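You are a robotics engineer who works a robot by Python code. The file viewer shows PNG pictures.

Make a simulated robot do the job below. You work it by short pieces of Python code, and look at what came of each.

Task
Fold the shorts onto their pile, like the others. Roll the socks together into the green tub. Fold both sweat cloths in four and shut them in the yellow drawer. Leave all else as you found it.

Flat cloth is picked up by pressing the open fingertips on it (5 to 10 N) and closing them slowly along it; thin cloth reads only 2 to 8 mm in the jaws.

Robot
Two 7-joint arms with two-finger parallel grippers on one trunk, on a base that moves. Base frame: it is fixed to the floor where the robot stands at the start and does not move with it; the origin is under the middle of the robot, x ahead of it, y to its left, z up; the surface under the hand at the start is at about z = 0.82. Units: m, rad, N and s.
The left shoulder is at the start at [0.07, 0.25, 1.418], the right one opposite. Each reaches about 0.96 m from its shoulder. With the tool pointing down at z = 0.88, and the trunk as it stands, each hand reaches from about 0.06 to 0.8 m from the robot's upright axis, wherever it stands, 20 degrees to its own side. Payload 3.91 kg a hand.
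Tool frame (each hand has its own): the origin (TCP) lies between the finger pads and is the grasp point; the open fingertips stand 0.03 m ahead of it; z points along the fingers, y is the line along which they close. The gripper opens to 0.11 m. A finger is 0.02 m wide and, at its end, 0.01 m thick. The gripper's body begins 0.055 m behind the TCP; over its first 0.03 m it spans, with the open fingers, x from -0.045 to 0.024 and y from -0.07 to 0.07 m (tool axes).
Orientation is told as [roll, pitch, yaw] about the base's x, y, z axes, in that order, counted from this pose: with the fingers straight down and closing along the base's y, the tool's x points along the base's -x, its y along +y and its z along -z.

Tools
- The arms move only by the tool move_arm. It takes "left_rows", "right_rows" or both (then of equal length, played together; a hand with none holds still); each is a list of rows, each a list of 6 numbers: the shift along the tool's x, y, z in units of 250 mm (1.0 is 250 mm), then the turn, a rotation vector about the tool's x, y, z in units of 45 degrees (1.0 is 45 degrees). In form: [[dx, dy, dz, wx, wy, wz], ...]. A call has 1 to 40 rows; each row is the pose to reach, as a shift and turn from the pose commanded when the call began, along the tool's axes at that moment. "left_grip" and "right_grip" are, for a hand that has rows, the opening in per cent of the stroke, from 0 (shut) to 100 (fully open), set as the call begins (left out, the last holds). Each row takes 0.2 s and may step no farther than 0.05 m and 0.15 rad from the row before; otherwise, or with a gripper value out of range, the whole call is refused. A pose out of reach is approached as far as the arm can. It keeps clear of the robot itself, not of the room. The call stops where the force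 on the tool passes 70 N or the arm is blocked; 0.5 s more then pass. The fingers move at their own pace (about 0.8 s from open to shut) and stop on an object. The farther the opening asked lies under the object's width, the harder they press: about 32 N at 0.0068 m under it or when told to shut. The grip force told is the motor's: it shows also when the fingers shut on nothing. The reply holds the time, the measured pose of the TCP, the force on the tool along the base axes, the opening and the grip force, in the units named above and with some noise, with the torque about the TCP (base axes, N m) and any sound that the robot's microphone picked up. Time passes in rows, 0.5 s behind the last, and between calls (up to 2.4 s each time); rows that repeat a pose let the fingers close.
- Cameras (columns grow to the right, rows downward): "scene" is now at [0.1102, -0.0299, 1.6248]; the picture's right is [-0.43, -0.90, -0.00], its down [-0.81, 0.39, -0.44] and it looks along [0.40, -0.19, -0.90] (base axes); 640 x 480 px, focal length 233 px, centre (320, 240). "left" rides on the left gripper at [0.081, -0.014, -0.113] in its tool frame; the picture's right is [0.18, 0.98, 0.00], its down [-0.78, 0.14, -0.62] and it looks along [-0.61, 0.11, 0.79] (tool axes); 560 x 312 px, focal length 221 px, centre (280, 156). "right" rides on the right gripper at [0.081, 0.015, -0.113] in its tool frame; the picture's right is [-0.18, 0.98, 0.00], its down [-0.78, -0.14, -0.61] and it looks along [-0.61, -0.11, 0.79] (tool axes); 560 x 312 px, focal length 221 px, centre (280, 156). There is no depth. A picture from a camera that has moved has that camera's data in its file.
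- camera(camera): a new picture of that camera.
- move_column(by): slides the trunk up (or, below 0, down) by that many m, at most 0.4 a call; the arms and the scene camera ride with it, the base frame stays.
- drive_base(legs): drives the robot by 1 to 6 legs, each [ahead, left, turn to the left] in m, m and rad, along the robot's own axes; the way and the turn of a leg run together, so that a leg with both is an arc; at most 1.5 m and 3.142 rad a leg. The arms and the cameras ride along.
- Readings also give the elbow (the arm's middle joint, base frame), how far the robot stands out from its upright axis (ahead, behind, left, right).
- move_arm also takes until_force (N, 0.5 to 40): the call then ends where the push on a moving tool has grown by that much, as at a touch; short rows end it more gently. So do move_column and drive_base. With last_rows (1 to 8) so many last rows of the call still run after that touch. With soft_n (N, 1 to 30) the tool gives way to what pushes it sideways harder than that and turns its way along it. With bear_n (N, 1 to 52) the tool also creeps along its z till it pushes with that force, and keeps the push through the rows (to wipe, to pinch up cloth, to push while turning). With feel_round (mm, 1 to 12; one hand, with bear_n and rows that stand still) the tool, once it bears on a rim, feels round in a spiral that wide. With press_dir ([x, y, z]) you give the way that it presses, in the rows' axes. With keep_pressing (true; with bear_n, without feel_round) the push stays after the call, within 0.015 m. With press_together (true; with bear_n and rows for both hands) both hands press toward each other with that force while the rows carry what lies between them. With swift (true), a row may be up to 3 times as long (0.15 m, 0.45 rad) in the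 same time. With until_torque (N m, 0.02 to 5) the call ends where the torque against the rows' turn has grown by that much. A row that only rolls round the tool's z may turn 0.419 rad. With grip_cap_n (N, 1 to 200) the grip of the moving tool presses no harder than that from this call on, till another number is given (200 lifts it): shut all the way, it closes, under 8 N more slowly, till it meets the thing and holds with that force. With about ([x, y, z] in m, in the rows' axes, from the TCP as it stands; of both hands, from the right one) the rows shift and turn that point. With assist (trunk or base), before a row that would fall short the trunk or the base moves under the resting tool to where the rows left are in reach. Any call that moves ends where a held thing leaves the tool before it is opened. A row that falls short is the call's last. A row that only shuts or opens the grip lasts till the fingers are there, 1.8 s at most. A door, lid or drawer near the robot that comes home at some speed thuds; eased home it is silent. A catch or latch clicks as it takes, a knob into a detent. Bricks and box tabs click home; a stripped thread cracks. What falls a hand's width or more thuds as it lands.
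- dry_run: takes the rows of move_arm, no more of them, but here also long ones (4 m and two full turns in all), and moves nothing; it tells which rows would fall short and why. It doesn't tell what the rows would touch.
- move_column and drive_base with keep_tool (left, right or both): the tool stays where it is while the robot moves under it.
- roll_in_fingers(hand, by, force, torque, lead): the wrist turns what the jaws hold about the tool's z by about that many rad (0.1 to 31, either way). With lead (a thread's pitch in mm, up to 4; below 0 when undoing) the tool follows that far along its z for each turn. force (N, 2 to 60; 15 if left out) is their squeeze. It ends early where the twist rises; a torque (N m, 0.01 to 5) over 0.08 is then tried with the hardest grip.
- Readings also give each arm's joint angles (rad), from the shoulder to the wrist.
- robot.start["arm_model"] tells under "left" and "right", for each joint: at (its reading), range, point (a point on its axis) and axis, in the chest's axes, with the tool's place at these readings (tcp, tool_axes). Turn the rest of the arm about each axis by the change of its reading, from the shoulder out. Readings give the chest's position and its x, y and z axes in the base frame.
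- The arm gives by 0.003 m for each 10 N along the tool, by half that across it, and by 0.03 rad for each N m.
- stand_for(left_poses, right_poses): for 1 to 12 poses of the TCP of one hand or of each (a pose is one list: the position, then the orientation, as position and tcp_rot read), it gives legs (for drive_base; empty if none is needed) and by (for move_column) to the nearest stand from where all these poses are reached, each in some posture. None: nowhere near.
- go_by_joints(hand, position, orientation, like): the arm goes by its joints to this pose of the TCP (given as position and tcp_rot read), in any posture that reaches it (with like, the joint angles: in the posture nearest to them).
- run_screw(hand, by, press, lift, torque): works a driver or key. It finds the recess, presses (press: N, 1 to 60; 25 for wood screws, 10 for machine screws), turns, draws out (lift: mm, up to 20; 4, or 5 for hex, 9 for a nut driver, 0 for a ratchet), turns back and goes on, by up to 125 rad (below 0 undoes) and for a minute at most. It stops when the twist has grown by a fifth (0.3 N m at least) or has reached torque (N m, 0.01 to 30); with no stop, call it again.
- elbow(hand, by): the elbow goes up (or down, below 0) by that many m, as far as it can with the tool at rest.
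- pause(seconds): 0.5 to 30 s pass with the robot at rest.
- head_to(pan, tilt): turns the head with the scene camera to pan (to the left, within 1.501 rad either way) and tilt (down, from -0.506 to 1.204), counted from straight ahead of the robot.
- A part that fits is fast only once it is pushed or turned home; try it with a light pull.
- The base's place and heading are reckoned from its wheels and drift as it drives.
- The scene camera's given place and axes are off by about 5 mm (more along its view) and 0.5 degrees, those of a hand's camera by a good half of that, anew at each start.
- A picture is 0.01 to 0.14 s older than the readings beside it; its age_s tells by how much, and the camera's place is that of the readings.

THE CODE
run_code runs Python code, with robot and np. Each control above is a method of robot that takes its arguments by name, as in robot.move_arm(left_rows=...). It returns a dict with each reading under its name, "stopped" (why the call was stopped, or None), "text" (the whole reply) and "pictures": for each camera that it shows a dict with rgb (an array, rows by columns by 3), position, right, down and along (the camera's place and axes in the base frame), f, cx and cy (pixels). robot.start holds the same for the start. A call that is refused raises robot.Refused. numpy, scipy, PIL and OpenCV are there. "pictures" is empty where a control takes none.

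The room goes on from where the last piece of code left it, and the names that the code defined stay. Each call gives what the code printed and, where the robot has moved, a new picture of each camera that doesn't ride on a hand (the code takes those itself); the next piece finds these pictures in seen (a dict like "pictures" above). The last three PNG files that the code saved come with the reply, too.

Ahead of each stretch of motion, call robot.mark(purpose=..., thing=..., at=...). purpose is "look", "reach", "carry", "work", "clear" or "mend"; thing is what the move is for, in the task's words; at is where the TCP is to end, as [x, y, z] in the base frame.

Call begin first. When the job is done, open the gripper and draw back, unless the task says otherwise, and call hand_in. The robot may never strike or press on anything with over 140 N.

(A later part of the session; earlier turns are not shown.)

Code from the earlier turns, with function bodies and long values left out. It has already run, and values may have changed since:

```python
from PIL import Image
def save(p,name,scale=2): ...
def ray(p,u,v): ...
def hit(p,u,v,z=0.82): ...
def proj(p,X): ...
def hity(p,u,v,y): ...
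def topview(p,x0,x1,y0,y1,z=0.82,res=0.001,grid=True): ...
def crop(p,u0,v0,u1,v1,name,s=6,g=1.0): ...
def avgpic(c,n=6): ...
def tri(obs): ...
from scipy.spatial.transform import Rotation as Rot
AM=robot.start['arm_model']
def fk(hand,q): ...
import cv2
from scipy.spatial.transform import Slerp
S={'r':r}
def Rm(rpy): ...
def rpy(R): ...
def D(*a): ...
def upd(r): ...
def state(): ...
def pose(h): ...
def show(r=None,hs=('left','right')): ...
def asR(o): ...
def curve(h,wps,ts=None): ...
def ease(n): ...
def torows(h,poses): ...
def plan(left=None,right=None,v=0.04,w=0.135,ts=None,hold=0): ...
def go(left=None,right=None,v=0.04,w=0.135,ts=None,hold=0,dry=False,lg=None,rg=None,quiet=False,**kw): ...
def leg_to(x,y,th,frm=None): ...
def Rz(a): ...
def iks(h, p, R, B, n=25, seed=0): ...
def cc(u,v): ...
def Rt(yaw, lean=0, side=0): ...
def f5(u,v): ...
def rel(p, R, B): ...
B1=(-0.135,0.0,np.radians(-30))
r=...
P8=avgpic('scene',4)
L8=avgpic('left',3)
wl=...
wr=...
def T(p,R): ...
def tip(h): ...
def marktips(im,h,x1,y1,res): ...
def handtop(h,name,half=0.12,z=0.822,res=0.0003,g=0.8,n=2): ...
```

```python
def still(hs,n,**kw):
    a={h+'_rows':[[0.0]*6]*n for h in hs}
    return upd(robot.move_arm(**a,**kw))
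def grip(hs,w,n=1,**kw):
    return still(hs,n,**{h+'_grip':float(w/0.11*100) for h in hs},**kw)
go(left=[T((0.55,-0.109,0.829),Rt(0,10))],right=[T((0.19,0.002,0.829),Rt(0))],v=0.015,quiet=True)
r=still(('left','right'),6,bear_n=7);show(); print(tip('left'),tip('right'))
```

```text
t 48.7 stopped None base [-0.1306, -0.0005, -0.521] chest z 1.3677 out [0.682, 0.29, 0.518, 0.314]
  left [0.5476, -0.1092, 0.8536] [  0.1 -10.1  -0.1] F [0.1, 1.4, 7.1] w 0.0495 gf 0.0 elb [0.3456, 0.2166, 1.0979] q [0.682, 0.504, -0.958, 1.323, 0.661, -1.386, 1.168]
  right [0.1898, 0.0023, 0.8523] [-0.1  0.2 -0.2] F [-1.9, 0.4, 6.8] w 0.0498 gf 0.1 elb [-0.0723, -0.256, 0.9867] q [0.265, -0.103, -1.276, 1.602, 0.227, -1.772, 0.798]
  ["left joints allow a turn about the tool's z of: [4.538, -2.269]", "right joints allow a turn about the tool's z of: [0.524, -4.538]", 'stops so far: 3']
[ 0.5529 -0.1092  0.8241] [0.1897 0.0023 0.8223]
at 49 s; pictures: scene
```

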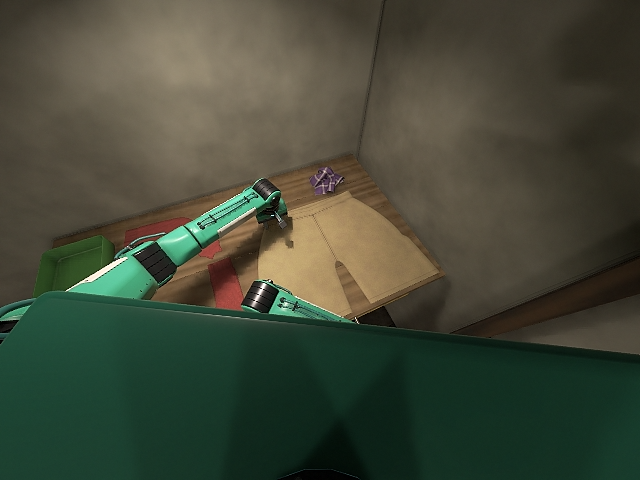

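```python
robot.mark(purpose="work",thing="pinch up the shorts' left edge",at=[0.548,-0.109,0.853])
r=grip(('left','right'),0,n=7,bear_n=7,grip_cap_n=30);show()
def hands(name='a.png',g=0.8):
    L=avgpic('left',2);R=avgpic('right',2)
    a=np.vstack([L['rgb'][::-1,::-1],R['rgb'][::-1,::-1]]); a=(255*(a/255.)**g).astype(np.uint8)
    Image.fromarray(a).resize((1120,1248),Image.BICUBIC).save(name); return L,R
L,R=hands()
```

```text
t 51.9 stopped None base [-0.1305, -0.0005, -0.521] chest z 1.3693 out [0.683, 0.29, 0.517, 0.314]
  left [0.5461, -0.1109, 0.8547] [ -0.1 -10.    0.2] F [-2.0, -1.6, 6.5] w 0.0084 gf 24.9 elb [0.3451, 0.2184, 1.0968] q [0.681, 0.504, -0.955, 1.325, 0.663, -1.386, 1.169]
  right [0.1915, 0.0003, 0.8533] [-0.1 -0.1 -0.3] F [1.0, -1.8, 9.3] w 0.0046 gf 32.1 elb [-0.0715, -0.2555, 0.9857] q [0.265, -0.105, -1.276, 1.6, 0.223, -1.772, 0.798]
  ["left joints allow a turn about the tool's z of: [4.538, -2.269]", "right joints allow a turn about the tool's z of: [0.524, -4.538]", 'stops so far: 3']
at 52 s; pictures: scene, a.png
```

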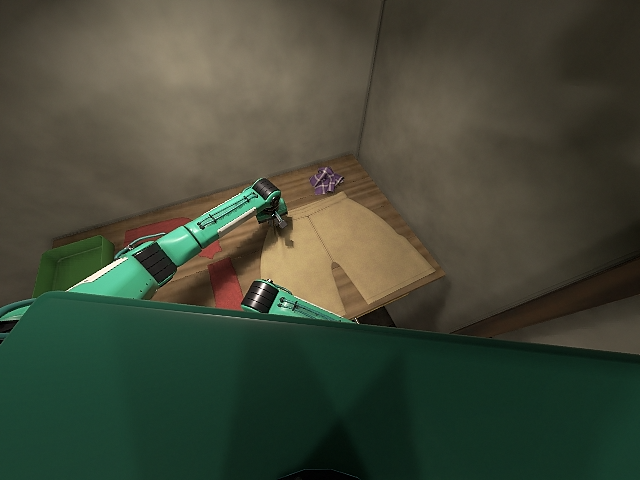

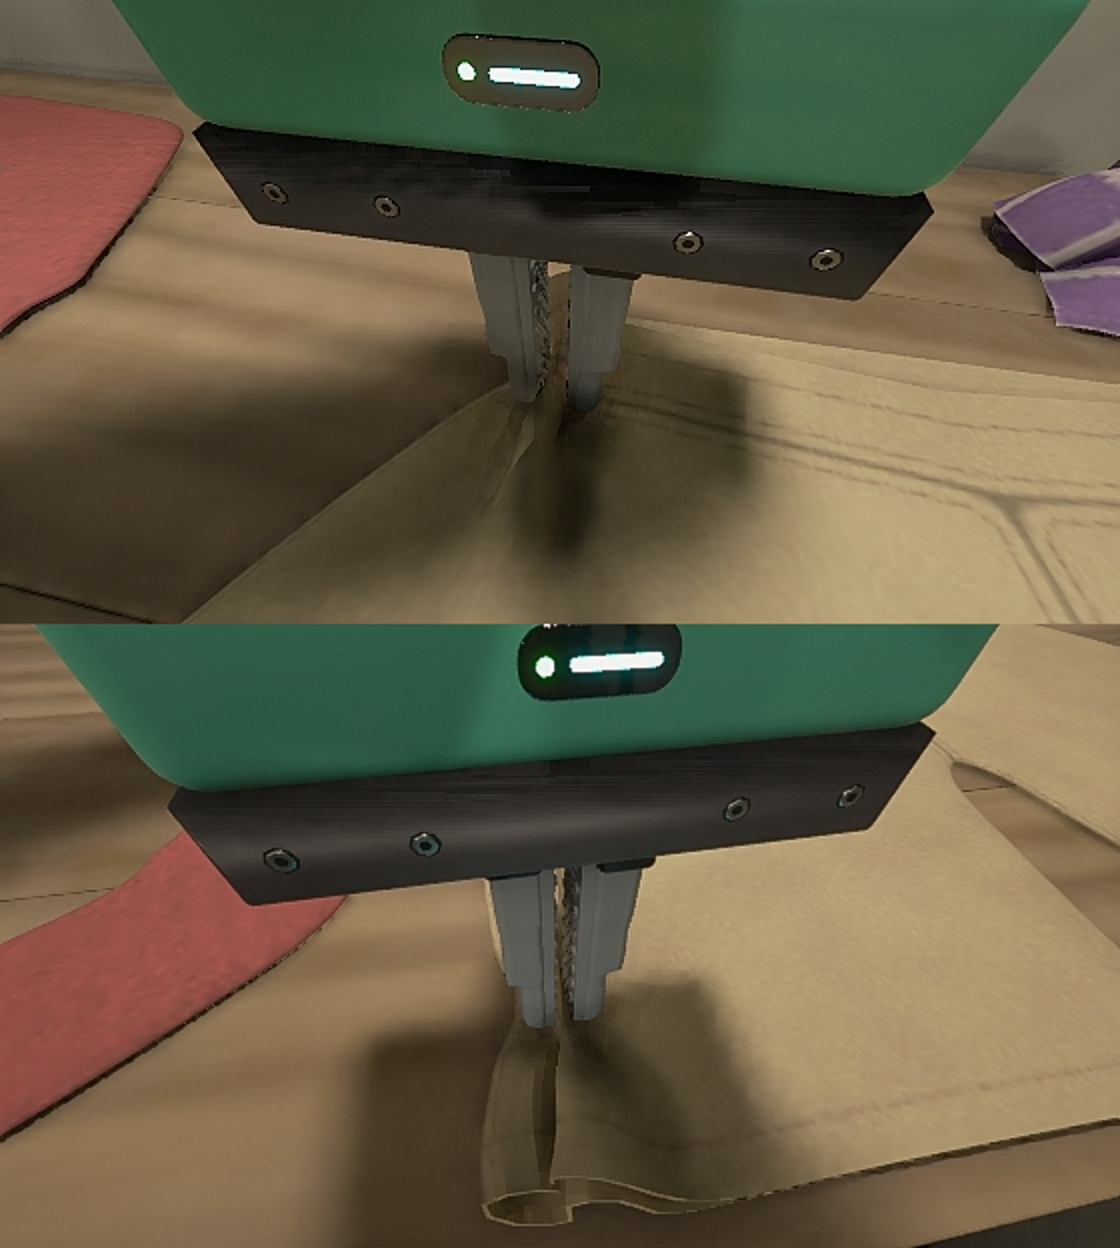

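```python
robot.mark(purpose="work",thing="fold the shorts leg on leg",at=[0.545,-0.04,0.985])
go(left=[T((0.55,-0.095,0.88),Rt(0,11)),T((0.55,-0.04,0.955),Rt(0,14))],right=[T((0.19,0.015,0.89),Rt(0,0,3)),T((0.19,0.065,0.98),Rt(0,0,12))],v=0.025,ts=[0.45,1.0])
P=avgpic('scene',3)
Image.fromarray(topview(P,0.05,0.85,-0.65,0.3,res=0.0008)).save('top.png')
L,R=hands()
```

```text
t 55.4 stopped None base [-0.1305, -0.0006, -0.521] chest z 1.3689 out [0.641, 0.29, 0.6, 0.316]
  left [0.5444, -0.0393, 0.9816] [  0.3 -13.5  -0.3] F [-0.3, -0.9, -0.5] w 0.0072 gf 22.8 elb [0.359, 0.3029, 1.1406] q [0.681, 0.747, -0.852, 1.726, 0.745, -1.599, 1.218]
  right [0.1906, 0.057, 1.0068] [12.   0.1  0.4] F [0.3, -0.1, -0.2] w 0.0045 gf 31.7 elb [0.1041, -0.3375, 1.1214] q [0.881, -0.15, -1.6, 1.834, 0.955, -1.599, 1.388]
  ["left joints allow a turn about the tool's z of: [4.538, -2.443]", "right joints allow a turn about the tool's z of: [1.571, -4.712]", 'stops so far: 3']
at 56 s; pictures: scene, top.png, a.png
```

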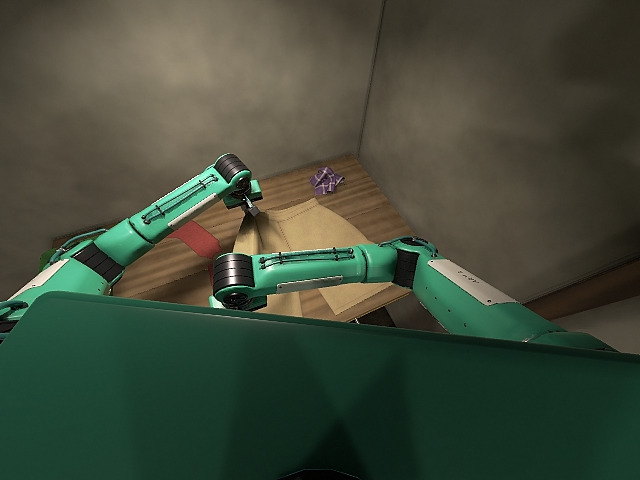

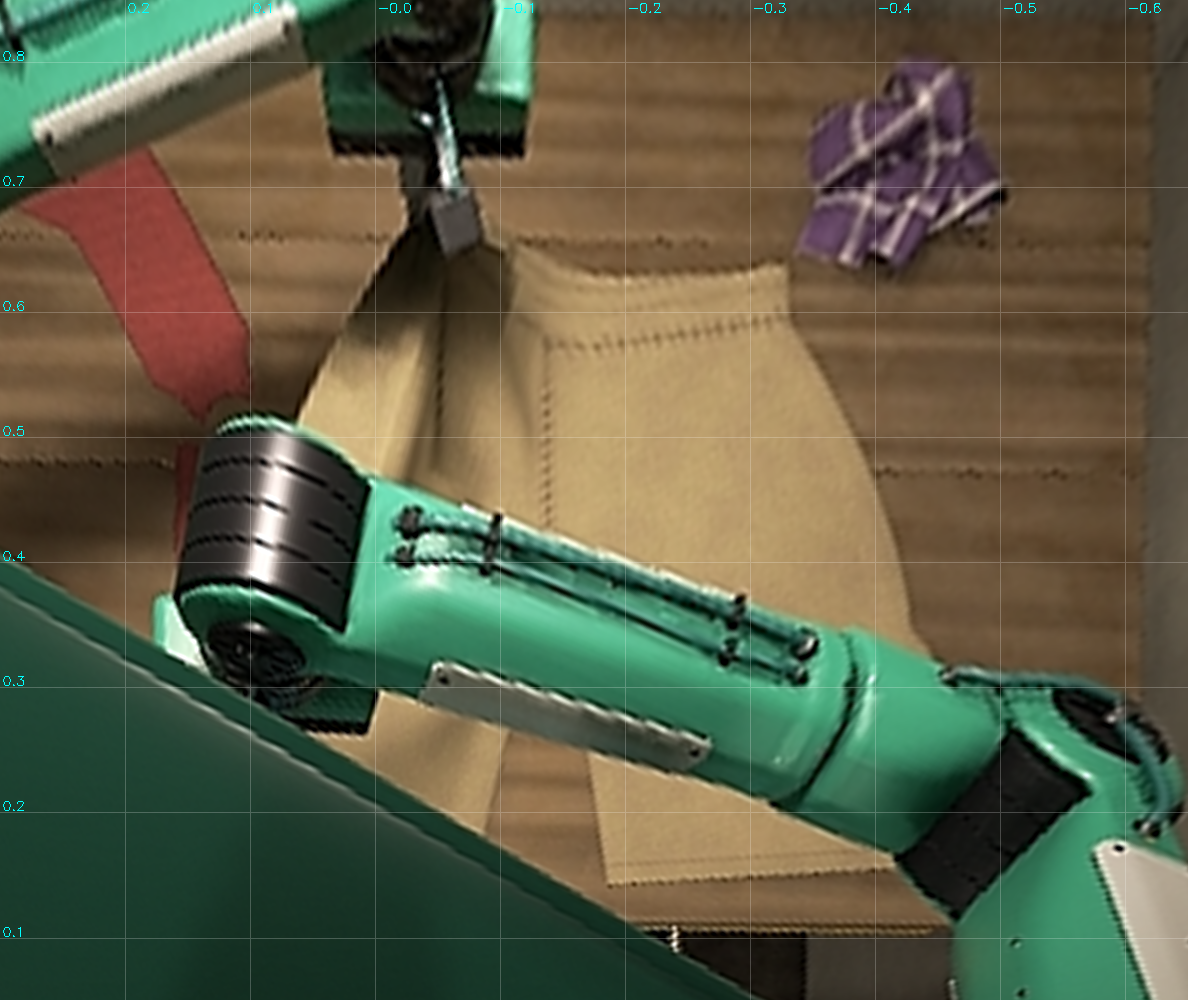

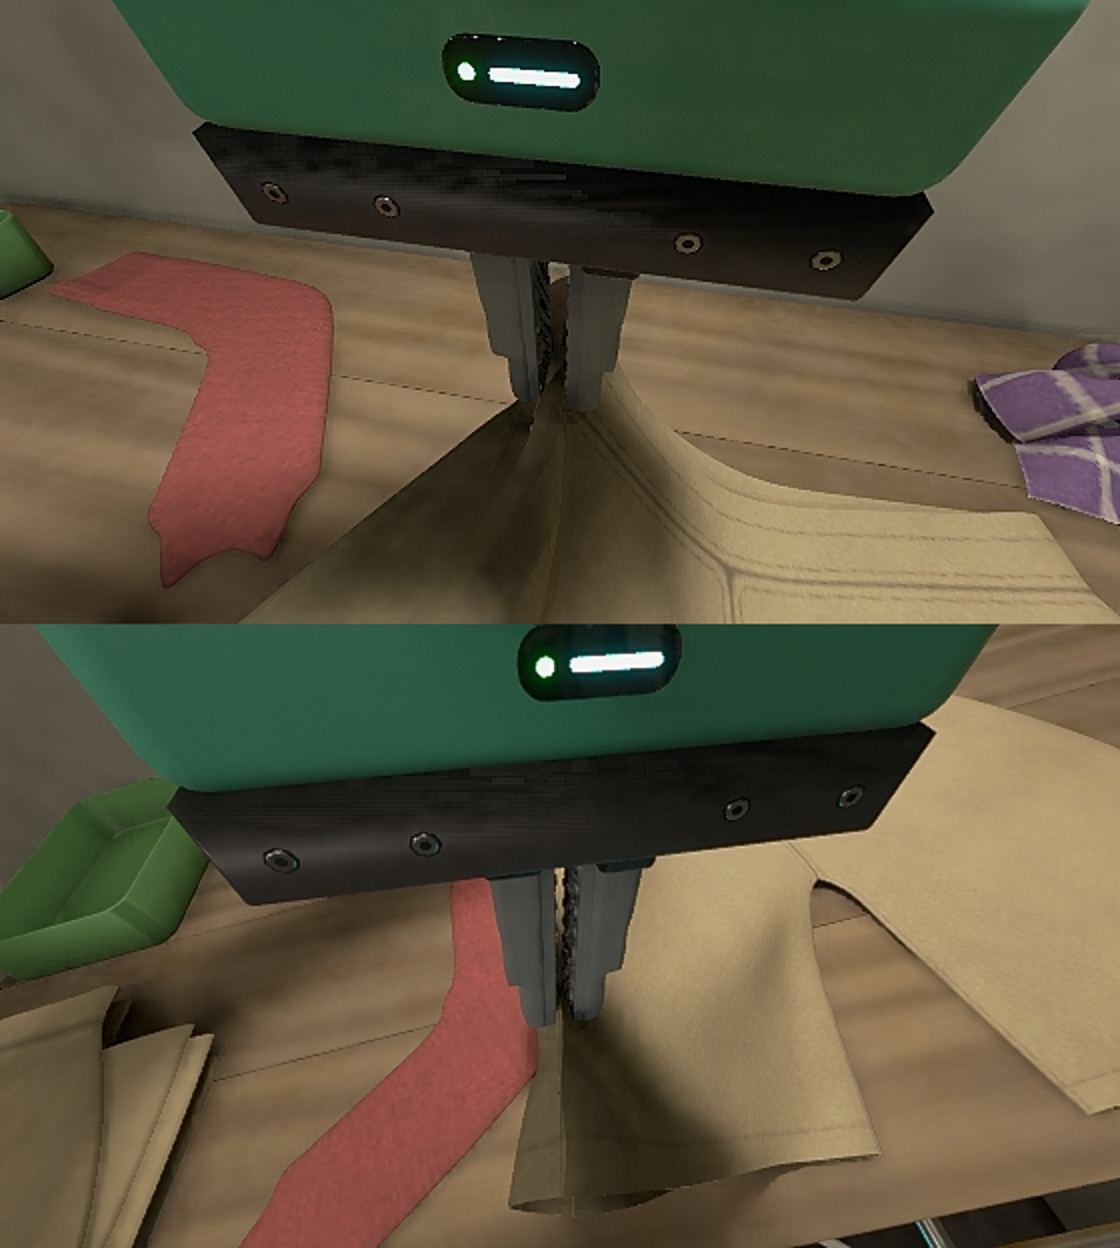

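```python
robot.mark(purpose="work",thing="fold the shorts leg on leg",at=[0.565,-0.275,0.87])
go(left=[T((0.56,-0.13,0.96),Rt(2,18,5)),T((0.568,-0.205,0.925),Rt(3,22,10))],right=[T((0.2,-0.12,1.04),Rt(2,0,14)),T((0.208,-0.28,0.99),Rt(3,0,18))],v=0.035,ts=[0.55,1.0])
P=avgpic('scene',3)
Image.fromarray(topview(P,0.05,0.85,-0.65,0.3,res=0.0008)).save('top.png')
L,R=hands()
```

```text
t 59.2 stopped stopped in row 13 (right hand): the arm was blocked (forearm on something outside); the commanded pose is now the measured one base [-0.1305, -0.0006, -0.521] chest z 1.3694 out [0.727, 0.29, 0.459, 0.518]
  left [0.5538, -0.1894, 0.9667] [  8.7 -21.1   2.8] F [-1.5, -0.8, -0.6] w 0.0051 gf 32.1 elb [0.3747, 0.1342, 1.1314] q [0.878, 0.349, -1.028, 1.344, 0.487, -1.707, 1.349]
  right [0.2056, -0.2409, 1.0423] [17.   0.1  2.5] F [-0.2, -1.0, -0.7] w 0.0043 gf 32.5 elb [-0.0432, -0.5666, 1.1732] q [0.962, 0.553, -1.304, 2.075, 1.276, -1.518, 0.852]
  ["left joints allow a turn about the tool's z of: [4.712, -2.269]", "right joints allow a turn about the tool's z of: [2.269, -3.84]", 'the right forearm leant on something, up to 34 N', 'stops so far: 4', 'stopped in row 13 (right hand): the arm was blocked (forearm on something outside); the commanded pose is now the measured one']
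at 60 s; pictures: scene, top.png, a.png
```

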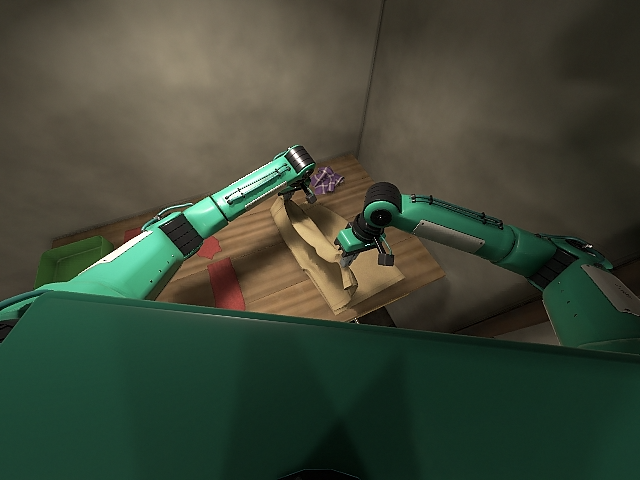

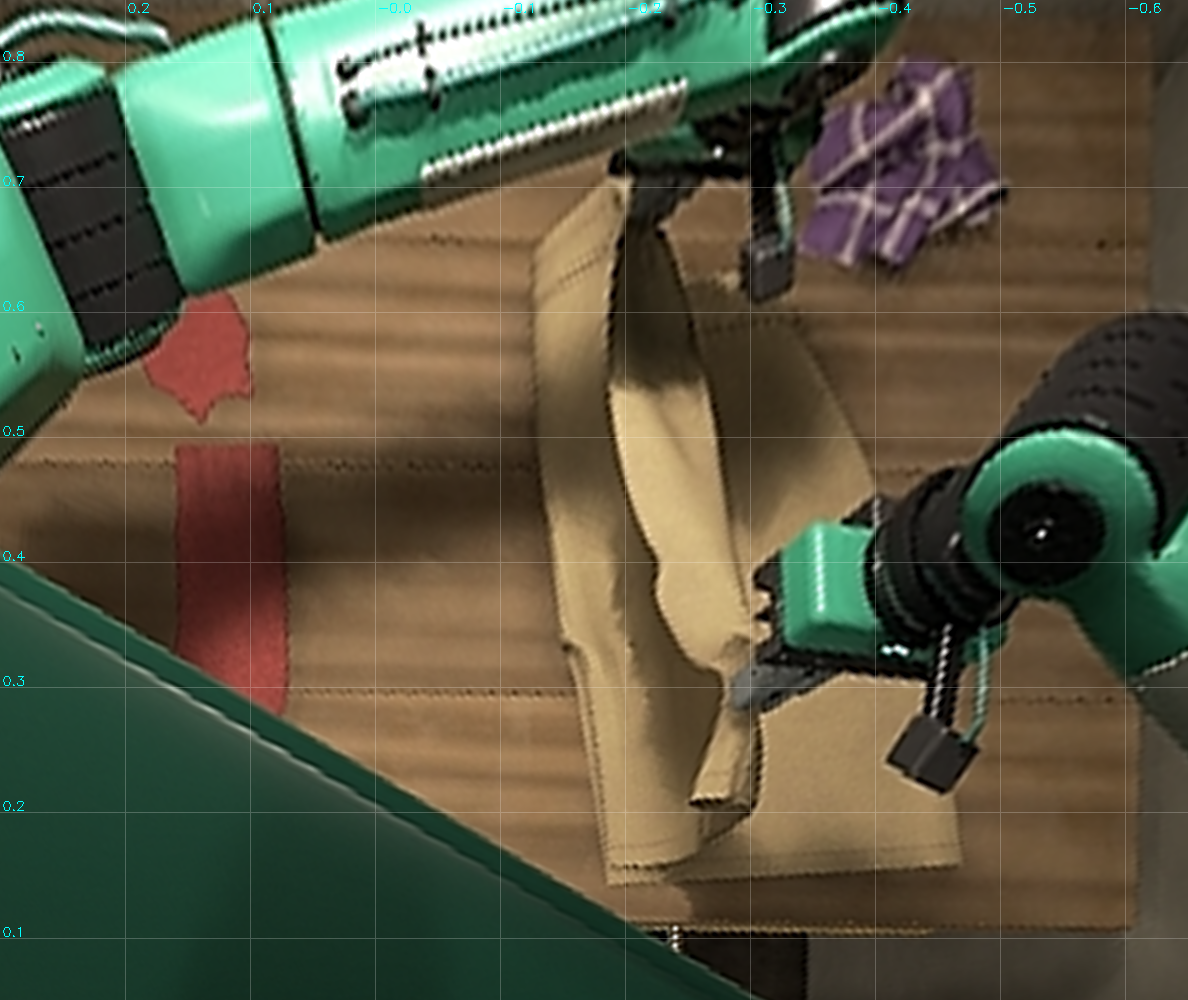

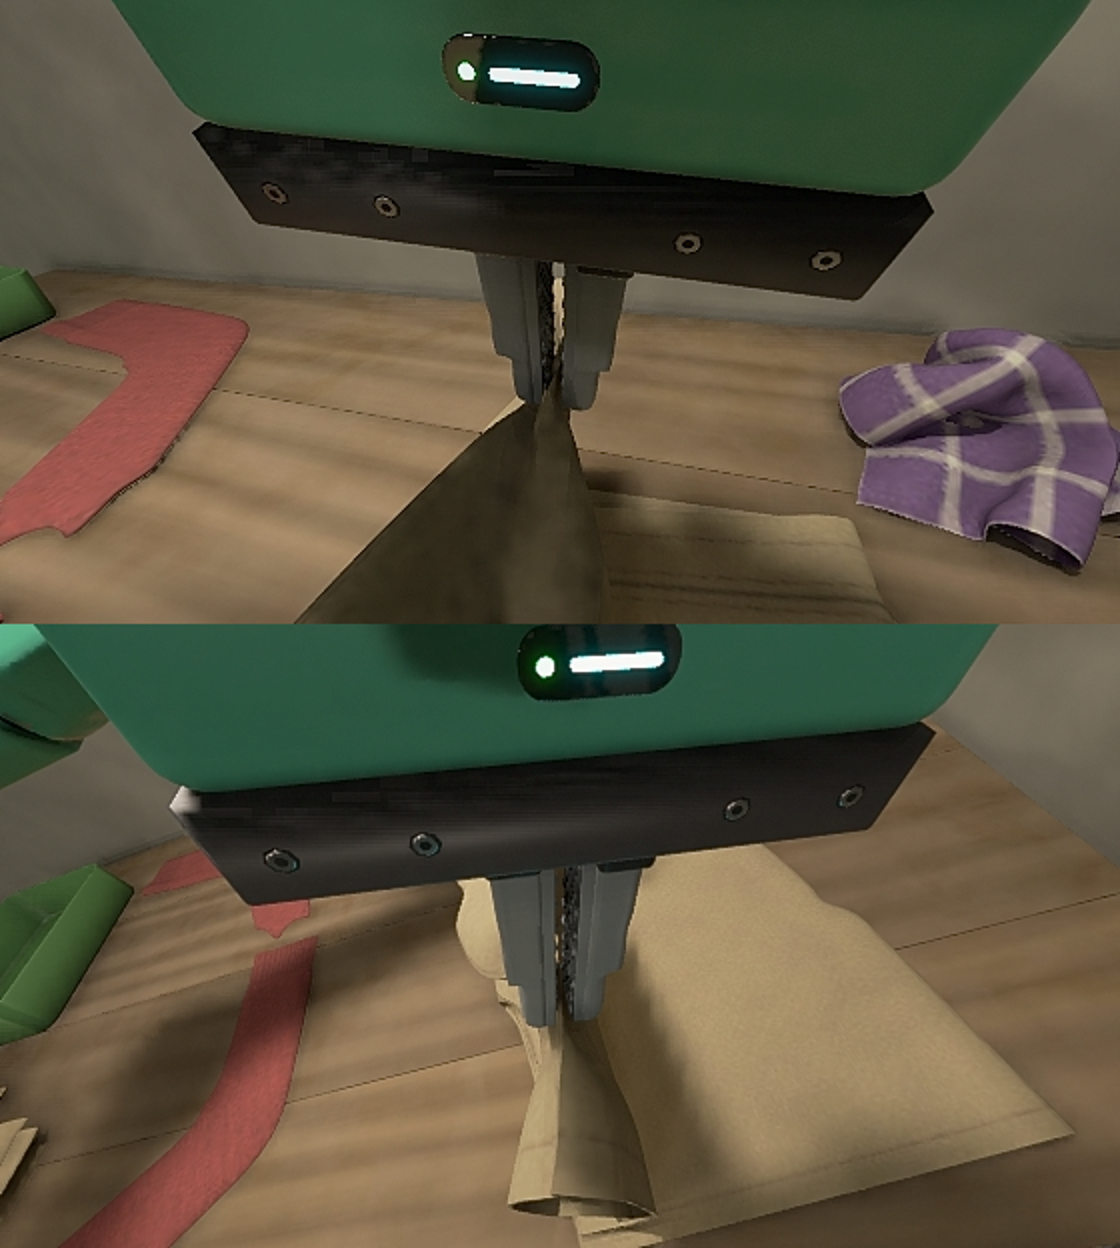

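```python
def chest():
    r=S['r']; return np.array(r['chest position']),np.array(r['chest axes']).T
def jac(h,q):
    m=AM[h]; Tm=np.eye(4); ax=[];pt=[]
    for i in range(7):
        a=np.array(m['axis'][i]);a/=np.linalg.norm(a);p=np.array(m['point'][i])
        pt.append(Tm[:3,:3]@p+Tm[:3,3]); ax.append(Tm[:3,:3]@a)
        R=Rot.from_rotvec(a*(q[i]-m['at'][i])).as_matrix()
        Ti=np.eye(4);Ti[:3,:3]=R;Ti[:3,3]=p-R@p; Tm=Tm@Ti
    P=Tm[:3,:3]@np.array(m['tcp'])+Tm[:3,3]; R=Tm[:3,:3]@np.array(m['tool_axes']).T
    J=np.array([np.r_[np.cross(ax[i],P-pt[i]),ax[i]] for i in range(7)]).T
    return P,R,J,np.array(pt)
def simik(h,q,poses,ch=None,margin=0.12):
    c,Q=ch or chest(); q=np.array(q,float); rg=np.array(AM[h]['range']); out=[]
    for p,R in poses:
        pl=Q.T@(p-c); Rl=Q.T@R
        for it in range(12):
            P,Rr,J,pt=jac(h,q); e=np.r_[pl-P,Rot.from_matrix(Rl@Rr.T).as_rotvec()]
            Ji=J.T@np.linalg.inv(J@J.T+1e-4*np.eye(6)); dq=Ji@e
            g=np.clip(rg[:,0]+margin-q,0,None)-np.clip(q-rg[:,1]+margin,0,None)
            dq+=(np.eye(7)-Ji@J)@g*1.0
            dq*=min(1,0.15/np.abs(dq).max()); q=np.clip(q+dq,rg[:,0],rg[:,1])
        P,Rr,J,pt=jac(h,q); out.append((q.copy(),pt@Q.T+c,np.linalg.norm(pl-P),Rot.from_matrix(Rl@Rr.T).magnitude()))
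    return out
def interp(a,b,n=12):
    sl=Slerp([0,1],Rot.from_matrix([a[1],b[1]])); return [(a[0]+(b[0]-a[0])*s,sl(s).as_matrix()) for s in np.linspace(0,1,n)[1:]]
def PR(p,d): return (np.array(p),Rm(np.radians(d)))
A=PR([0.1906,0.057,1.0068],[12,0.1,0.4]);Bm=T((0.2,-0.12,1.04),Rt(2,0,14));C=PR([0.2056,-0.2409,1.0423],[17,0.1,2.5])
o=simik('right',[0.881,-0.15,-1.6,1.834,0.955,-1.599,1.388],interp(A,Bm)+interp(Bm,C));print(o[-1][0],o[-1][1][3],'obs [0.962,0.553,-1.304,2.075,1.276,-1.518,0.852] [-0.0432,-0.5666,1.1732]')
o=simik('right',[0.265,-0.105,-1.276,1.6,0.223,-1.772,0.798],interp(PR([0.1915,0.0003,0.8533],[0,0,0]),A));print(o[-1][0],o[-1][1][3],'obs [0.881,-0.15,-1.6,1.834,0.955,-1.599,1.388] [0.1041,-0.3375,1.1214]')
o=simik('right',[0.48,0.201,-1.077,1.864,0.536,-1.883,0.407],interp(PR([0.2282,-0.1919,0.9295],[0,0,15]),PR([0.1881,-0.0028,0.8786],[0,0,0])));print(o[-1][0],o[-1][1][3],'obs [0.274,-0.098,-1.269,1.679,0.239,-1.841,0.801] [-0.0702,-0.2602,0.9905]')
o=simik('left',[0.681,0.504,-0.955,1.325,0.663,-1.386,1.169],interp(PR([0.5461,-0.1109,0.8547],[0,-10,0]),PR([0.5444,-0.0393,0.9816],[0,-13.5,0])));print(o[-1][0],o[-1][1][3],'obs [0.681,0.747,-0.852,1.726,0.745,-1.599,1.218] [0.359,0.3029,1.1406]')
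o=simik('left',[0.681,0.747,-0.852,1.726,0.745,-1.599,1.218],interp(PR([0.5444,-0.0393,0.9816],[0,-13.5,0]),PR([0.5538,-0.1894,0.9667],[8.7,-21.1,2.8])));print(o[-1][0],o[-1][1][3],'obs [0.878,0.349,-1.028,1.344,0.487,-1.707,1.349] [0.3747,0.1342,1.1314]')
def swivel(h,q,n=40,step=0.06):
    # self-motion family
    res=[]
    for sg in (-1,1):
        qq=np.array(q,float); P0_,R0_,J,pt=jac(h,qq); prev=None; rg=np.array(AM[h]['range']); c,Q=chest(); lst=[]
        for i in range(n):
            P,Rr,J,pt=jac(h,qq); nv=np.linalg.svd(J)[2][-1]
            if prev is None: nv*=sg*np.sign(nv[2])
            elif nv@prev<0: nv=-nv
            prev=nv; qq=qq+step*nv
            for k in range(2):
                P,Rr,J,pt=jac(h,qq); qq=qq+np.linalg.pinv(J)@np.r_[P0_-P,Rot.from_matrix(R0_@Rr.T).as_rotvec()]
            if (qq<rg[:,0]).any() or (qq>rg[:,1]).any(): break
            lst.append((qq.copy(),pt@Q.T+c))
        res.append(lst)
    return res[0][::-1]+res[1]
for q,pt in swivel('right',S['r']['right_joint angles'])[::4]: print(q.round(2),pt[3].round(3))
```

```text
[ 0.9701  0.5613 -1.3163  2.0671  1.284  -1.503   0.8415] [-0.0401 -0.5672  1.1771] obs [0.962,0.553,-1.304,2.075,1.276,-1.518,0.852] [-0.0432,-0.5666,1.1732]
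[ 0.4853 -0.189  -1.326   1.8327  0.6051 -1.8988  1.0775] [ 0.0146 -0.2632  1.0275] obs [0.881,-0.15,-1.6,1.834,0.955,-1.599,1.388] [0.1041,-0.3375,1.1214]
[ 0.2796 -0.0926 -1.2726  1.6752  0.2475 -1.8359  0.8066] [-0.0659 -0.2608  0.9903] obs [0.274,-0.098,-1.269,1.679,0.239,-1.841,0.801] [-0.0702,-0.2602,0.9905]
[ 0.6907  0.7469 -0.8663  1.7174  0.7503 -1.5889  1.2269] [0.3643 0.3046 1.1419] obs [0.681,0.747,-0.852,1.726,0.745,-1.599,1.218] [0.359,0.3029,1.1406]
[ 0.8777  0.3408 -1.03    1.3287  0.4838 -1.7013  1.3472] [0.3769 0.132  1.1314] obs [0.878,0.349,-1.028,1.344,0.487,-1.707,1.349] [0.3747,0.1342,1.1314]
[ 2.05  0.12 -2.56  2.07  2.11 -0.33  0.68] [ 0.103 -0.463  1.539]
[ 2.    0.19 -2.49  2.07  1.96 -0.41  0.79] [ 0.093 -0.489  1.52 ]
[ 1.93  0.27 -2.4   2.07  1.82 -0.52  0.87] [ 0.08  -0.518  1.492]
[ 1.84  0.36 -2.29  2.07  1.72 -0.65  0.92] [ 0.065 -0.545  1.458]
[ 1.73  0.43 -2.17  2.07  1.63 -0.78  0.94] [ 0.049 -0.567  1.418]
[ 1.62  0.49 -2.04  2.07  1.56 -0.91  0.95] [ 0.032 -0.583  1.377]
[ 1.49  0.54 -1.89  2.07  1.5  -1.04  0.94] [ 0.016 -0.591  1.335]
[ 1.36  0.57 -1.75  2.07  1.45 -1.16  0.93] [ 0.001 -0.593  1.294]
[ 1.23  0.58 -1.6   2.07  1.39 -1.28  0.91] [-0.013 -0.59   1.253]
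[ 1.09  0.57 -1.45  2.07  1.33 -1.4   0.88] [-0.026 -0.58   1.213]
[ 0.93  0.54 -1.27  2.08  1.26 -1.55  0.84] [-0.042 -0.56   1.164]
[ 0.8   0.5  -1.13  2.08  1.19 -1.67  0.8 ] [-0.053 -0.537  1.127]
[ 0.69  0.44 -0.99  2.08  1.12 -1.78  0.75] [-0.062 -0.508  1.092]
[ 0.58  0.37 -0.87  2.08  1.04 -1.9   0.68] [-0.07  -0.474  1.061]
at 60 s; pictures: none, as the robot has not moved
```

```python
def clear_room(pts):
    # least gap of elbow / wrist to right wall and post
    e=pts[3];w=pts[5]
    post=np.hypot(max(abs(e[0]+0.10)-0.035,0),max(e[1]+0.60,0))-0.085
    return min(e[1]+0.64-0.085,post,w[1]+0.64-0.06)
def pred(h,wps,q=None,ts=None,every=3,pr=True):
    pl=plan(**{h:wps},ts=ts)[h]; o=simik(h,q if q is not None else S['r'][h+'_joint angles'],pl)
    if pr:
        for i in list(range(0,len(o)-1,every))+[len(o)-1]:
            print('  ',h,pl[i][0].round(3),'q',o[i][0].round(2),'elb',o[i][1][3].round(2),'gap %.3f err %.3f %.3f'%(clear_room(o[i][1]),o[i][2],o[i][3]))
    return o
fam=swivel('right',S['r']['right_joint angles'])
q1=min(fam,key=lambda a:abs(a[1][3][2]-1.06))[0]
wr=[T((0.212,-0.33,0.94),Rt(3,10,18)),T((0.215,-0.41,0.85),Rt(3,15,22))]
wl=[T((0.572,-0.23,0.90),Rt(3,24,12)),T((0.576,-0.275,0.85),Rt(3,25,16))]
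o=pred('right',wr,q1,every=2);o=pred('left',wl,every=2)
```

```text
right [ 0.206 -0.257  1.032] q [ 0.56  0.42 -0.85  2.06  1.03 -1.85  0.62] elb [-0.09 -0.49  1.06] gap 0.030 err 0.000 0.000
   right [ 0.207 -0.316  0.989] q [ 0.48  0.55 -0.8   2.01  1.   -1.65  0.4 ] elb [-0.14 -0.51  1.07] gap 0.006 err 0.000 0.000
   right [ 0.208 -0.369  0.939] q [ 0.4   0.64 -0.75  1.89  1.03 -1.46  0.19] elb [-0.18 -0.52  1.07] gap 0.009 err 0.000 0.000
   right [ 0.208 -0.413  0.889] q [ 0.36  0.66 -0.71  1.73  1.1  -1.31 -0.02] elb [-0.2  -0.52  1.07] gap 0.019 err 0.000 0.000
   right [ 0.208 -0.422  0.877] q [ 0.35  0.66 -0.71  1.69  1.11 -1.29 -0.07] elb [-0.2  -0.52  1.07] gap 0.021 err 0.000 0.000
   left [ 0.556 -0.203  0.956] q [ 0.89  0.3  -1.05  1.26  0.46 -1.68  1.35] elb [0.37 0.11 1.13] gap 0.341 err 0.000 0.000
   left [ 0.562 -0.256  0.908] q [ 0.94  0.09 -1.11  0.89  0.38 -1.56  1.36] elb [0.35 0.03 1.14] gap 0.276 err 0.000 0.000
   left [ 0.564 -0.284  0.876] q [ 0.98 -0.08 -1.14  0.55  0.36 -1.43  1.34] elb [ 0.32 -0.03  1.15] gap 0.240 err 0.000 0.000
at 60 s; pictures: none, as the robot has not moved
```

```python
q1=min(fam,key=lambda a:abs(a[1][3][2]-1.05))[0]; print(q1)
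for sd,ln in ((8,0),(0,0),(10,-10)):
    wr=[T((0.212,-0.33,0.93),Rt(3,ln,sd+3)),T((0.215,-0.41,0.85),Rt(3,ln,sd))]
    o=pred('right',wr,q1,every=3); print()
```

```text
[ 0.531   0.3284 -0.8076  2.0752  0.989  -1.9562  0.6463]
   right [ 0.207 -0.255  1.031] q [ 0.56  0.39 -0.85  2.05  1.01 -1.89  0.62] elb [-0.08 -0.48  1.06] gap 0.038 err 0.000 0.000
   right [ 0.212 -0.334  0.961] q [ 0.53  0.52 -0.86  1.91  0.93 -1.75  0.41] elb [-0.12 -0.51  1.07] gap 0.009 err 0.000 0.000
   right [ 0.215 -0.405  0.89 ] q [ 0.5   0.58 -0.87  1.72  0.89 -1.59  0.22] elb [-0.14 -0.52  1.07] gap -0.002 err 0.000 0.000
   right [ 0.215 -0.414  0.88 ] q [ 0.5   0.58 -0.87  1.68  0.88 -1.56  0.2 ] elb [-0.15 -0.52  1.08] gap -0.002 err 0.000 0.000

   right [ 0.207 -0.254  1.031] q [ 0.57  0.39 -0.87  2.05  1.01 -1.89  0.64] elb [-0.08 -0.48  1.06] gap 0.035 err 0.000 0.000
   right [ 0.212 -0.332  0.96 ] q [ 0.57  0.51 -0.95  1.94  0.82 -1.79  0.48] elb [-0.11 -0.51  1.08] gap 0.006 err 0.000 0.000
   right [ 0.215 -0.4    0.89 ] q [ 0.54  0.58 -0.97  1.76  0.77 -1.61  0.32] elb [-0.14 -0.52  1.08] gap -0.007 err 0.000 0.000
   right [ 0.215 -0.41   0.88 ] q [ 0.53  0.58 -0.97  1.73  0.76 -1.58  0.29] elb [-0.14 -0.52  1.08] gap -0.008 err 0.000 0.000

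   right [ 0.208 -0.255  1.031] q [ 0.58  0.39 -0.86  2.03  1.04 -1.89  0.64] elb [-0.08 -0.48  1.06] gap 0.034 err 0.000 0.000
   right [ 0.217 -0.335  0.96 ] q [ 0.6   0.47 -0.89  1.79  1.04 -1.86  0.43] elb [-0.09 -0.5   1.08] gap 0.012 err 0.000 0.000
   right [ 0.22  -0.405  0.89 ] q [ 0.58  0.52 -0.92  1.59  0.98 -1.72  0.23] elb [-0.11 -0.51  1.08] gap 0.000 err 0.000 0.000
   right [ 0.22  -0.415  0.879] q [ 0.58  0.52 -0.92  1.56  0.97 -1.7   0.2 ] elb [-0.11 -0.52  1.08] gap -0.001 err 0.000 0.000
at 60 s; pictures: none, as the robot has not moved
```

```python
robot.mark(purpose="mend",thing="right elbow away from the wall",at=S['r']['right_position'])
r=upd(robot.elbow(hand='right',by=-0.11));show(r,('right',))
wr=[T((0.21,-0.275,0.955),Rt(3,18,22))]
o=pred('right',wr,every=2)
fam=swivel('right',o[-1][0])
for q,pt in fam[-14::2]: print(q.round(2),pt[3].round(3))
```

```text
t 61.1 stopped stopped (right hand): the arm was blocked; the commanded pose is now the measured one base [-0.1305, -0.0005, -0.521] chest z 1.3679 out [0.727, 0.29, 0.459, 0.515]
  right [0.2072, -0.2411, 1.0418] [17.   0.   2.5] F [0.7, 0.5, -0.7] w 0.0043 gf 32.0 elb [-0.0456, -0.5581, 1.1582] q [0.916, 0.539, -1.25, 2.072, 1.255, -1.564, 0.836]
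  ['right hand out of reach, approached as far as the arm can: row 1', 'the right forearm leant on something, up to 22 N', 'stops so far: 5', 'stopped (right hand): the arm was blocked; the commanded pose is now the measured one']
   right [ 0.205 -0.256  1.022] q [ 0.85  0.62 -1.24  2.09  1.18 -1.43  0.73] elb [-0.08 -0.57  1.15] gap -0.054 err 0.000 0.000
   right [ 0.202 -0.287  0.981] q [ 0.72  0.76 -1.22  2.09  1.07 -1.14  0.54] elb [-0.15 -0.58  1.15] gap -0.063 err 0.000 0.000
[ 0.13  0.25 -0.41  2.09  0.72 -1.76  0.06] [-0.181 -0.365  0.984]
[ 0.1   0.19 -0.36  2.09  0.67 -1.81  0.  ] [-0.177 -0.34   0.978]
[ 0.08  0.13 -0.31  2.09  0.62 -1.85 -0.06] [-0.172 -0.316  0.974]
[ 0.06  0.06 -0.27  2.09  0.57 -1.89 -0.12] [-0.166 -0.291  0.971]
[ 0.04  0.   -0.23  2.09  0.51 -1.92 -0.18] [-0.159 -0.267  0.97 ]
[ 0.03 -0.06 -0.18  2.09  0.46 -1.96 -0.25] [-0.151 -0.244  0.97 ]
[ 0.02 -0.12 -0.14  2.09  0.4  -1.98 -0.31] [-0.143 -0.221  0.972]
at 61 s; pictures: scene
```

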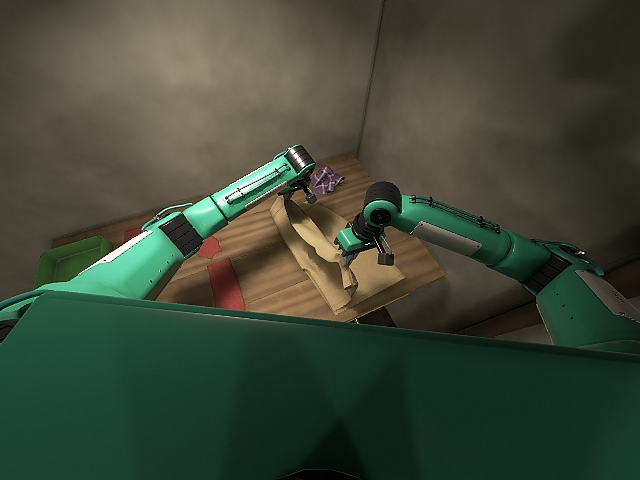

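```python
print(tip('right'))
for p,R in [((0.21,-0.21,0.99),Rt(3,0,5)),((0.21,-0.22,0.97),Rt(3,-5,0)),((0.21,-0.19,0.98),Rt(3,0,10))]:
    o=pred('right',[T(p,R)],every=1)
    fam=swivel('right',o[-1][0])
    for q,pt in [f for f in fam if f[1][3][2]<o[-1][1][3][2]][::3]: print('     ',q.round(2),pt[3].round(3),round(clear_room(pt),3))
```

```text
[ 0.2068 -0.2324  1.0131]
   right [ 0.209 -0.227  1.031] q [ 0.93  0.48 -1.31  2.06  1.16 -1.61  0.9 ] elb [-0.02 -0.55  1.16] gap -0.015 err 0.000 0.000
   right [ 0.21  -0.213  1.02 ] q [ 0.95  0.41 -1.38  2.05  1.08 -1.68  0.96] elb [ 0.   -0.53  1.15] gap 0.012 err 0.000 0.000
      [ 0.92  0.41 -1.35  2.05  1.06 -1.7   0.95] [-0.003 -0.525  1.144] 0.013
      [ 0.83  0.38 -1.25  2.05  1.   -1.79  0.9 ] [-0.015 -0.508  1.116] 0.02
      [ 0.73  0.35 -1.15  2.05  0.93 -1.87  0.84] [-0.027 -0.487  1.09 ] 0.034
      [ 0.65  0.31 -1.06  2.05  0.86 -1.94  0.77] [-0.037 -0.464  1.066] 0.054
   right [ 0.209 -0.234  1.028] q [ 0.93  0.49 -1.31  2.04  1.19 -1.62  0.87] elb [-0.02 -0.55  1.16] gap -0.018 err 0.000 0.000
   right [ 0.211 -0.227  1.014] q [ 0.95  0.43 -1.37  2.01  1.13 -1.68  0.92] elb [-0.   -0.53  1.16] gap 0.005 err 0.000 0.000
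   right [ 0.213 -0.22   1.   ] q [ 0.97  0.37 -1.43  1.97  1.09 -1.74  0.96] elb [ 0.02 -0.52  1.15] gap 0.029 err 0.000 0.000
      [ 0.94  0.37 -1.4   1.97  1.06 -1.77  0.94] [ 0.011 -0.515  1.145] 0.029
      [ 0.84  0.35 -1.3   1.97  1.   -1.85  0.89] [-0.002 -0.499  1.118] 0.034
      [ 0.75  0.32 -1.2   1.97  0.92 -1.93  0.83] [-0.014 -0.481  1.092] 0.045
      [ 0.67  0.29 -1.11  1.97  0.84 -2.    0.77] [-0.026 -0.459  1.069] 0.061
   right [ 0.209 -0.218  1.026] q [ 0.91  0.48 -1.31  2.06  1.17 -1.58  0.89] elb [-0.02 -0.54  1.15] gap -0.014 err 0.000 0.000
   right [ 0.21  -0.195  1.01 ] q [ 0.91  0.41 -1.37  2.03  1.09 -1.61  0.94] elb [-0.01 -0.52  1.14] gap 0.012 err 0.000 0.000
      [ 0.88  0.4  -1.33  2.03  1.07 -1.64  0.93] [-0.009 -0.518  1.132] 0.014
      [ 0.78  0.38 -1.23  2.03  1.02 -1.72  0.88] [-0.022 -0.5    1.104] 0.024
      [ 0.69  0.34 -1.14  2.03  0.95 -1.81  0.82] [-0.034 -0.479  1.079] 0.04
      [ 0.61  0.3  -1.05  2.03  0.88 -1.88  0.76] [-0.045 -0.455  1.056] 0.062
      [ 0.53  0.25 -0.96  2.03  0.8  -1.96  0.69] [-0.056 -0.428  1.036] 0.088
at 61 s; pictures: none, as the robot has not moved
```

```python
robot.mark(purpose="mend",thing="right elbow away from the wall",at=[0.212,-0.197,1.005])
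r=go(right=[T((0.212,-0.192,0.975),Rt(3,0,9))],v=0.02)
if not r['stopped']:
    r=upd(robot.elbow(hand='right',by=-0.11));show(r,('right',))
wr=[T((0.212,-0.30,0.94),Rt(3,12,18)),T((0.215,-0.41,0.85),Rt(3,15,22))]
o=pred('right',wr,every=2)
```

```text
t 62.4 stopped None base [-0.1305, -0.0006, -0.521] chest z 1.3674 out [0.727, 0.29, 0.459, 0.455]
  right [0.2102, -0.1952, 1.005] [ 9.2 -0.2  3. ] F [-0.5, 0.3, -0.4] w 0.0045 gf 32.2 elb [-0.0061, -0.5227, 1.1414] q [0.909, 0.394, -1.377, 2.03, 1.072, -1.62, 0.951]
  ["right joints allow a turn about the tool's z of: [2.269, -4.189]", 'the right forearm leant on something, up to 5 N', 'stops so far: 5']
t 64.0 stopped None base [-0.1305, -0.0006, -0.521] chest z 1.3668 out [0.727, 0.29, 0.459, 0.403]
  right [0.211, -0.1954, 1.0061] [ 9.2 -0.1  3. ] F [-0.2, 0.2, 0.5] w 0.0045 gf 32.7 elb [-0.0581, -0.4191, 1.0343] q [0.517, 0.234, -0.96, 2.03, 0.771, -1.972, 0.679]
  ['stops so far: 5']
   right [ 0.21  -0.213  1.003] q [ 0.54  0.31 -0.96  2.04  0.82 -1.89  0.66] elb [-0.07 -0.45  1.04] gap 0.068 err 0.000 0.000
   right [ 0.207 -0.279  0.982] q [ 0.46  0.49 -0.84  2.05  0.89 -1.67  0.46] elb [-0.13 -0.49  1.05] gap 0.027 err 0.000 0.000
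   right [ 0.207 -0.338  0.952] q [ 0.39  0.6  -0.76  1.96  0.98 -1.49  0.26] elb [-0.18 -0.51  1.06] gap 0.015 err 0.000 0.000
   right [ 0.207 -0.392  0.908] q [ 0.36  0.65 -0.71  1.81  1.06 -1.36  0.06] elb [-0.2  -0.52  1.07] gap 0.019 err 0.000 0.000
   right [ 0.208 -0.422  0.877] q [ 0.35  0.66 -0.7   1.69  1.11 -1.3  -0.07] elb [-0.2  -0.52  1.07] gap 0.022 err 0.000 0.000
at 64 s; pictures: scene
```

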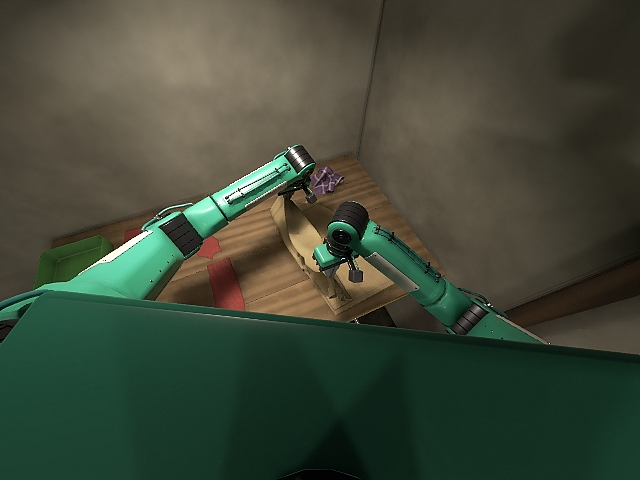

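```python
robot.mark(purpose="work",thing="fold the shorts leg on leg",at=[0.21,-0.42,0.877])
wr=[T((0.212,-0.245,0.955),Rt(3,12,17))]
o=pred('right',wr,every=1)
if min(clear_room(a[1]) for a in o)>0.028:
    go(right=wr,v=0.03)
    r=upd(robot.elbow(hand='right',by=-0.065));show(r,('right',))
    wr=[T((0.213,-0.33,0.925),Rt(3,14,21)),T((0.215,-0.41,0.85),Rt(3,15,26))]
    o=pred('right',wr,every=2)
```

```text
right [ 0.209 -0.225  0.995] q [ 0.48  0.35 -0.91  2.07  0.8  -1.8   0.58] elb [-0.1  -0.45  1.03] gap 0.063 err 0.000 0.000
   right [ 0.207 -0.254  0.983] q [ 0.41  0.45 -0.84  2.08  0.83 -1.63  0.47] elb [-0.14 -0.47  1.04] gap 0.044 err 0.000 0.000
t 65.9 stopped None base [-0.1305, -0.0005, -0.521] chest z 1.3666 out [0.727, 0.29, 0.458, 0.5]
  right [0.206, -0.2531, 0.9831] [ 16.9 -11.7   3.2] F [0.2, 0.1, 0.1] w 0.004 gf 32.2 elb [-0.1377, -0.481, 1.0437] q [0.442, 0.469, -0.881, 2.089, 0.843, -1.62, 0.501]
  ["right joints allow a turn about the tool's z of: [3.142, -3.84]", 'stops so far: 5']
t 67.5 stopped None base [-0.1305, -0.0006, -0.521] chest z 1.3688 out [0.727, 0.29, 0.458, 0.387]
  right [0.2059, -0.2535, 0.9823] [ 16.8 -12.    3.2] F [-0.4, 0.3, -0.7] w 0.004 gf 32.0 elb [-0.1527, -0.3526, 0.9829] q [0.178, 0.187, -0.543, 2.089, 0.579, -1.874, 0.185]
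  ['stops so far: 5']
   right [ 0.206 -0.272  0.979] q [ 0.18  0.22 -0.5   2.07  0.62 -1.85  0.14] elb [-0.16 -0.36  0.99] gap 0.155 err 0.000 0.000
   right [ 0.207 -0.339  0.953] q [ 0.17  0.3  -0.37  1.96  0.76 -1.76 -0.01] elb [-0.18 -0.39  0.99] gap 0.130 err 0.000 0.000
   right [ 0.208 -0.395  0.911] q [ 0.17  0.35 -0.29  1.79  0.86 -1.67 -0.19] elb [-0.19 -0.41  1.  ] gap 0.106 err 0.000 0.000
   right [ 0.209 -0.423  0.876] q [ 0.18  0.36 -0.27  1.65  0.91 -1.61 -0.3 ] elb [-0.19 -0.41  1.  ] gap 0.071 err 0.000 0.000
at 68 s; pictures: scene
```

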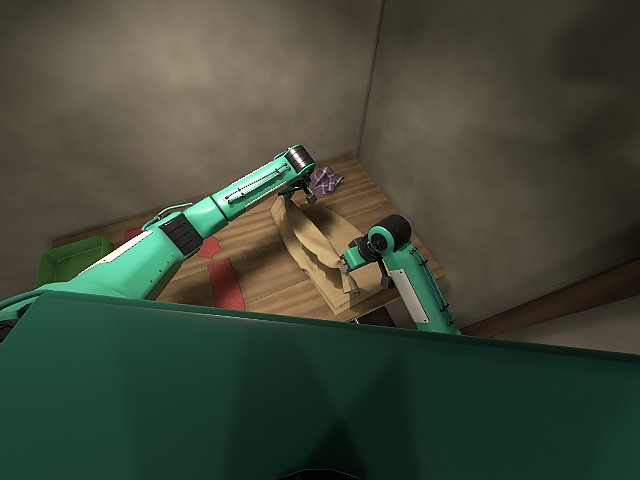

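```python
wl=[T((0.572,-0.228,0.905),Rt(3,24,12)),T((0.576,-0.272,0.853),Rt(3,25,16))]
wr=[T((0.213,-0.335,0.925),Rt(3,14,21)),T((0.215,-0.405,0.856),Rt(3,15,26))]
go(left=wl,right=wr,v=0.028,ts=[0.5,1.0])
P=avgpic('scene',3)
Image.fromarray(topview(P,0.05,0.85,-0.65,0.1,res=0.0008)).save('top.png')
L,R=hands()
```

```text
t 70.2 stopped None base [-0.1305, -0.0005, -0.521] chest z 1.3681 out [0.784, 0.29, 0.313, 0.497]
  left [0.5614, -0.2823, 0.8789] [ 15.9 -25.    3.2] F [-3.4, -0.9, 0.9] w 0.0051 gf 32.3 elb [0.3258, -0.0185, 1.1444] q [0.965, -0.042, -1.121, 0.632, 0.347, -1.468, 1.351]
  right [0.2072, -0.421, 0.8824] [ 26.3 -15.4   2.6] F [2.6, 1.0, 0.1] w 0.004 gf 31.9 elb [-0.2028, -0.4417, 1.0156] q [0.208, 0.445, -0.372, 1.686, 0.99, -1.538, -0.218]
  ["left joints allow a turn about the tool's z of: [4.538, -1.745]", "right joints allow a turn about the tool's z of: [3.316, -2.967]", 'stops so far: 5']
at 70 s; pictures: scene, top.png, a.png
```

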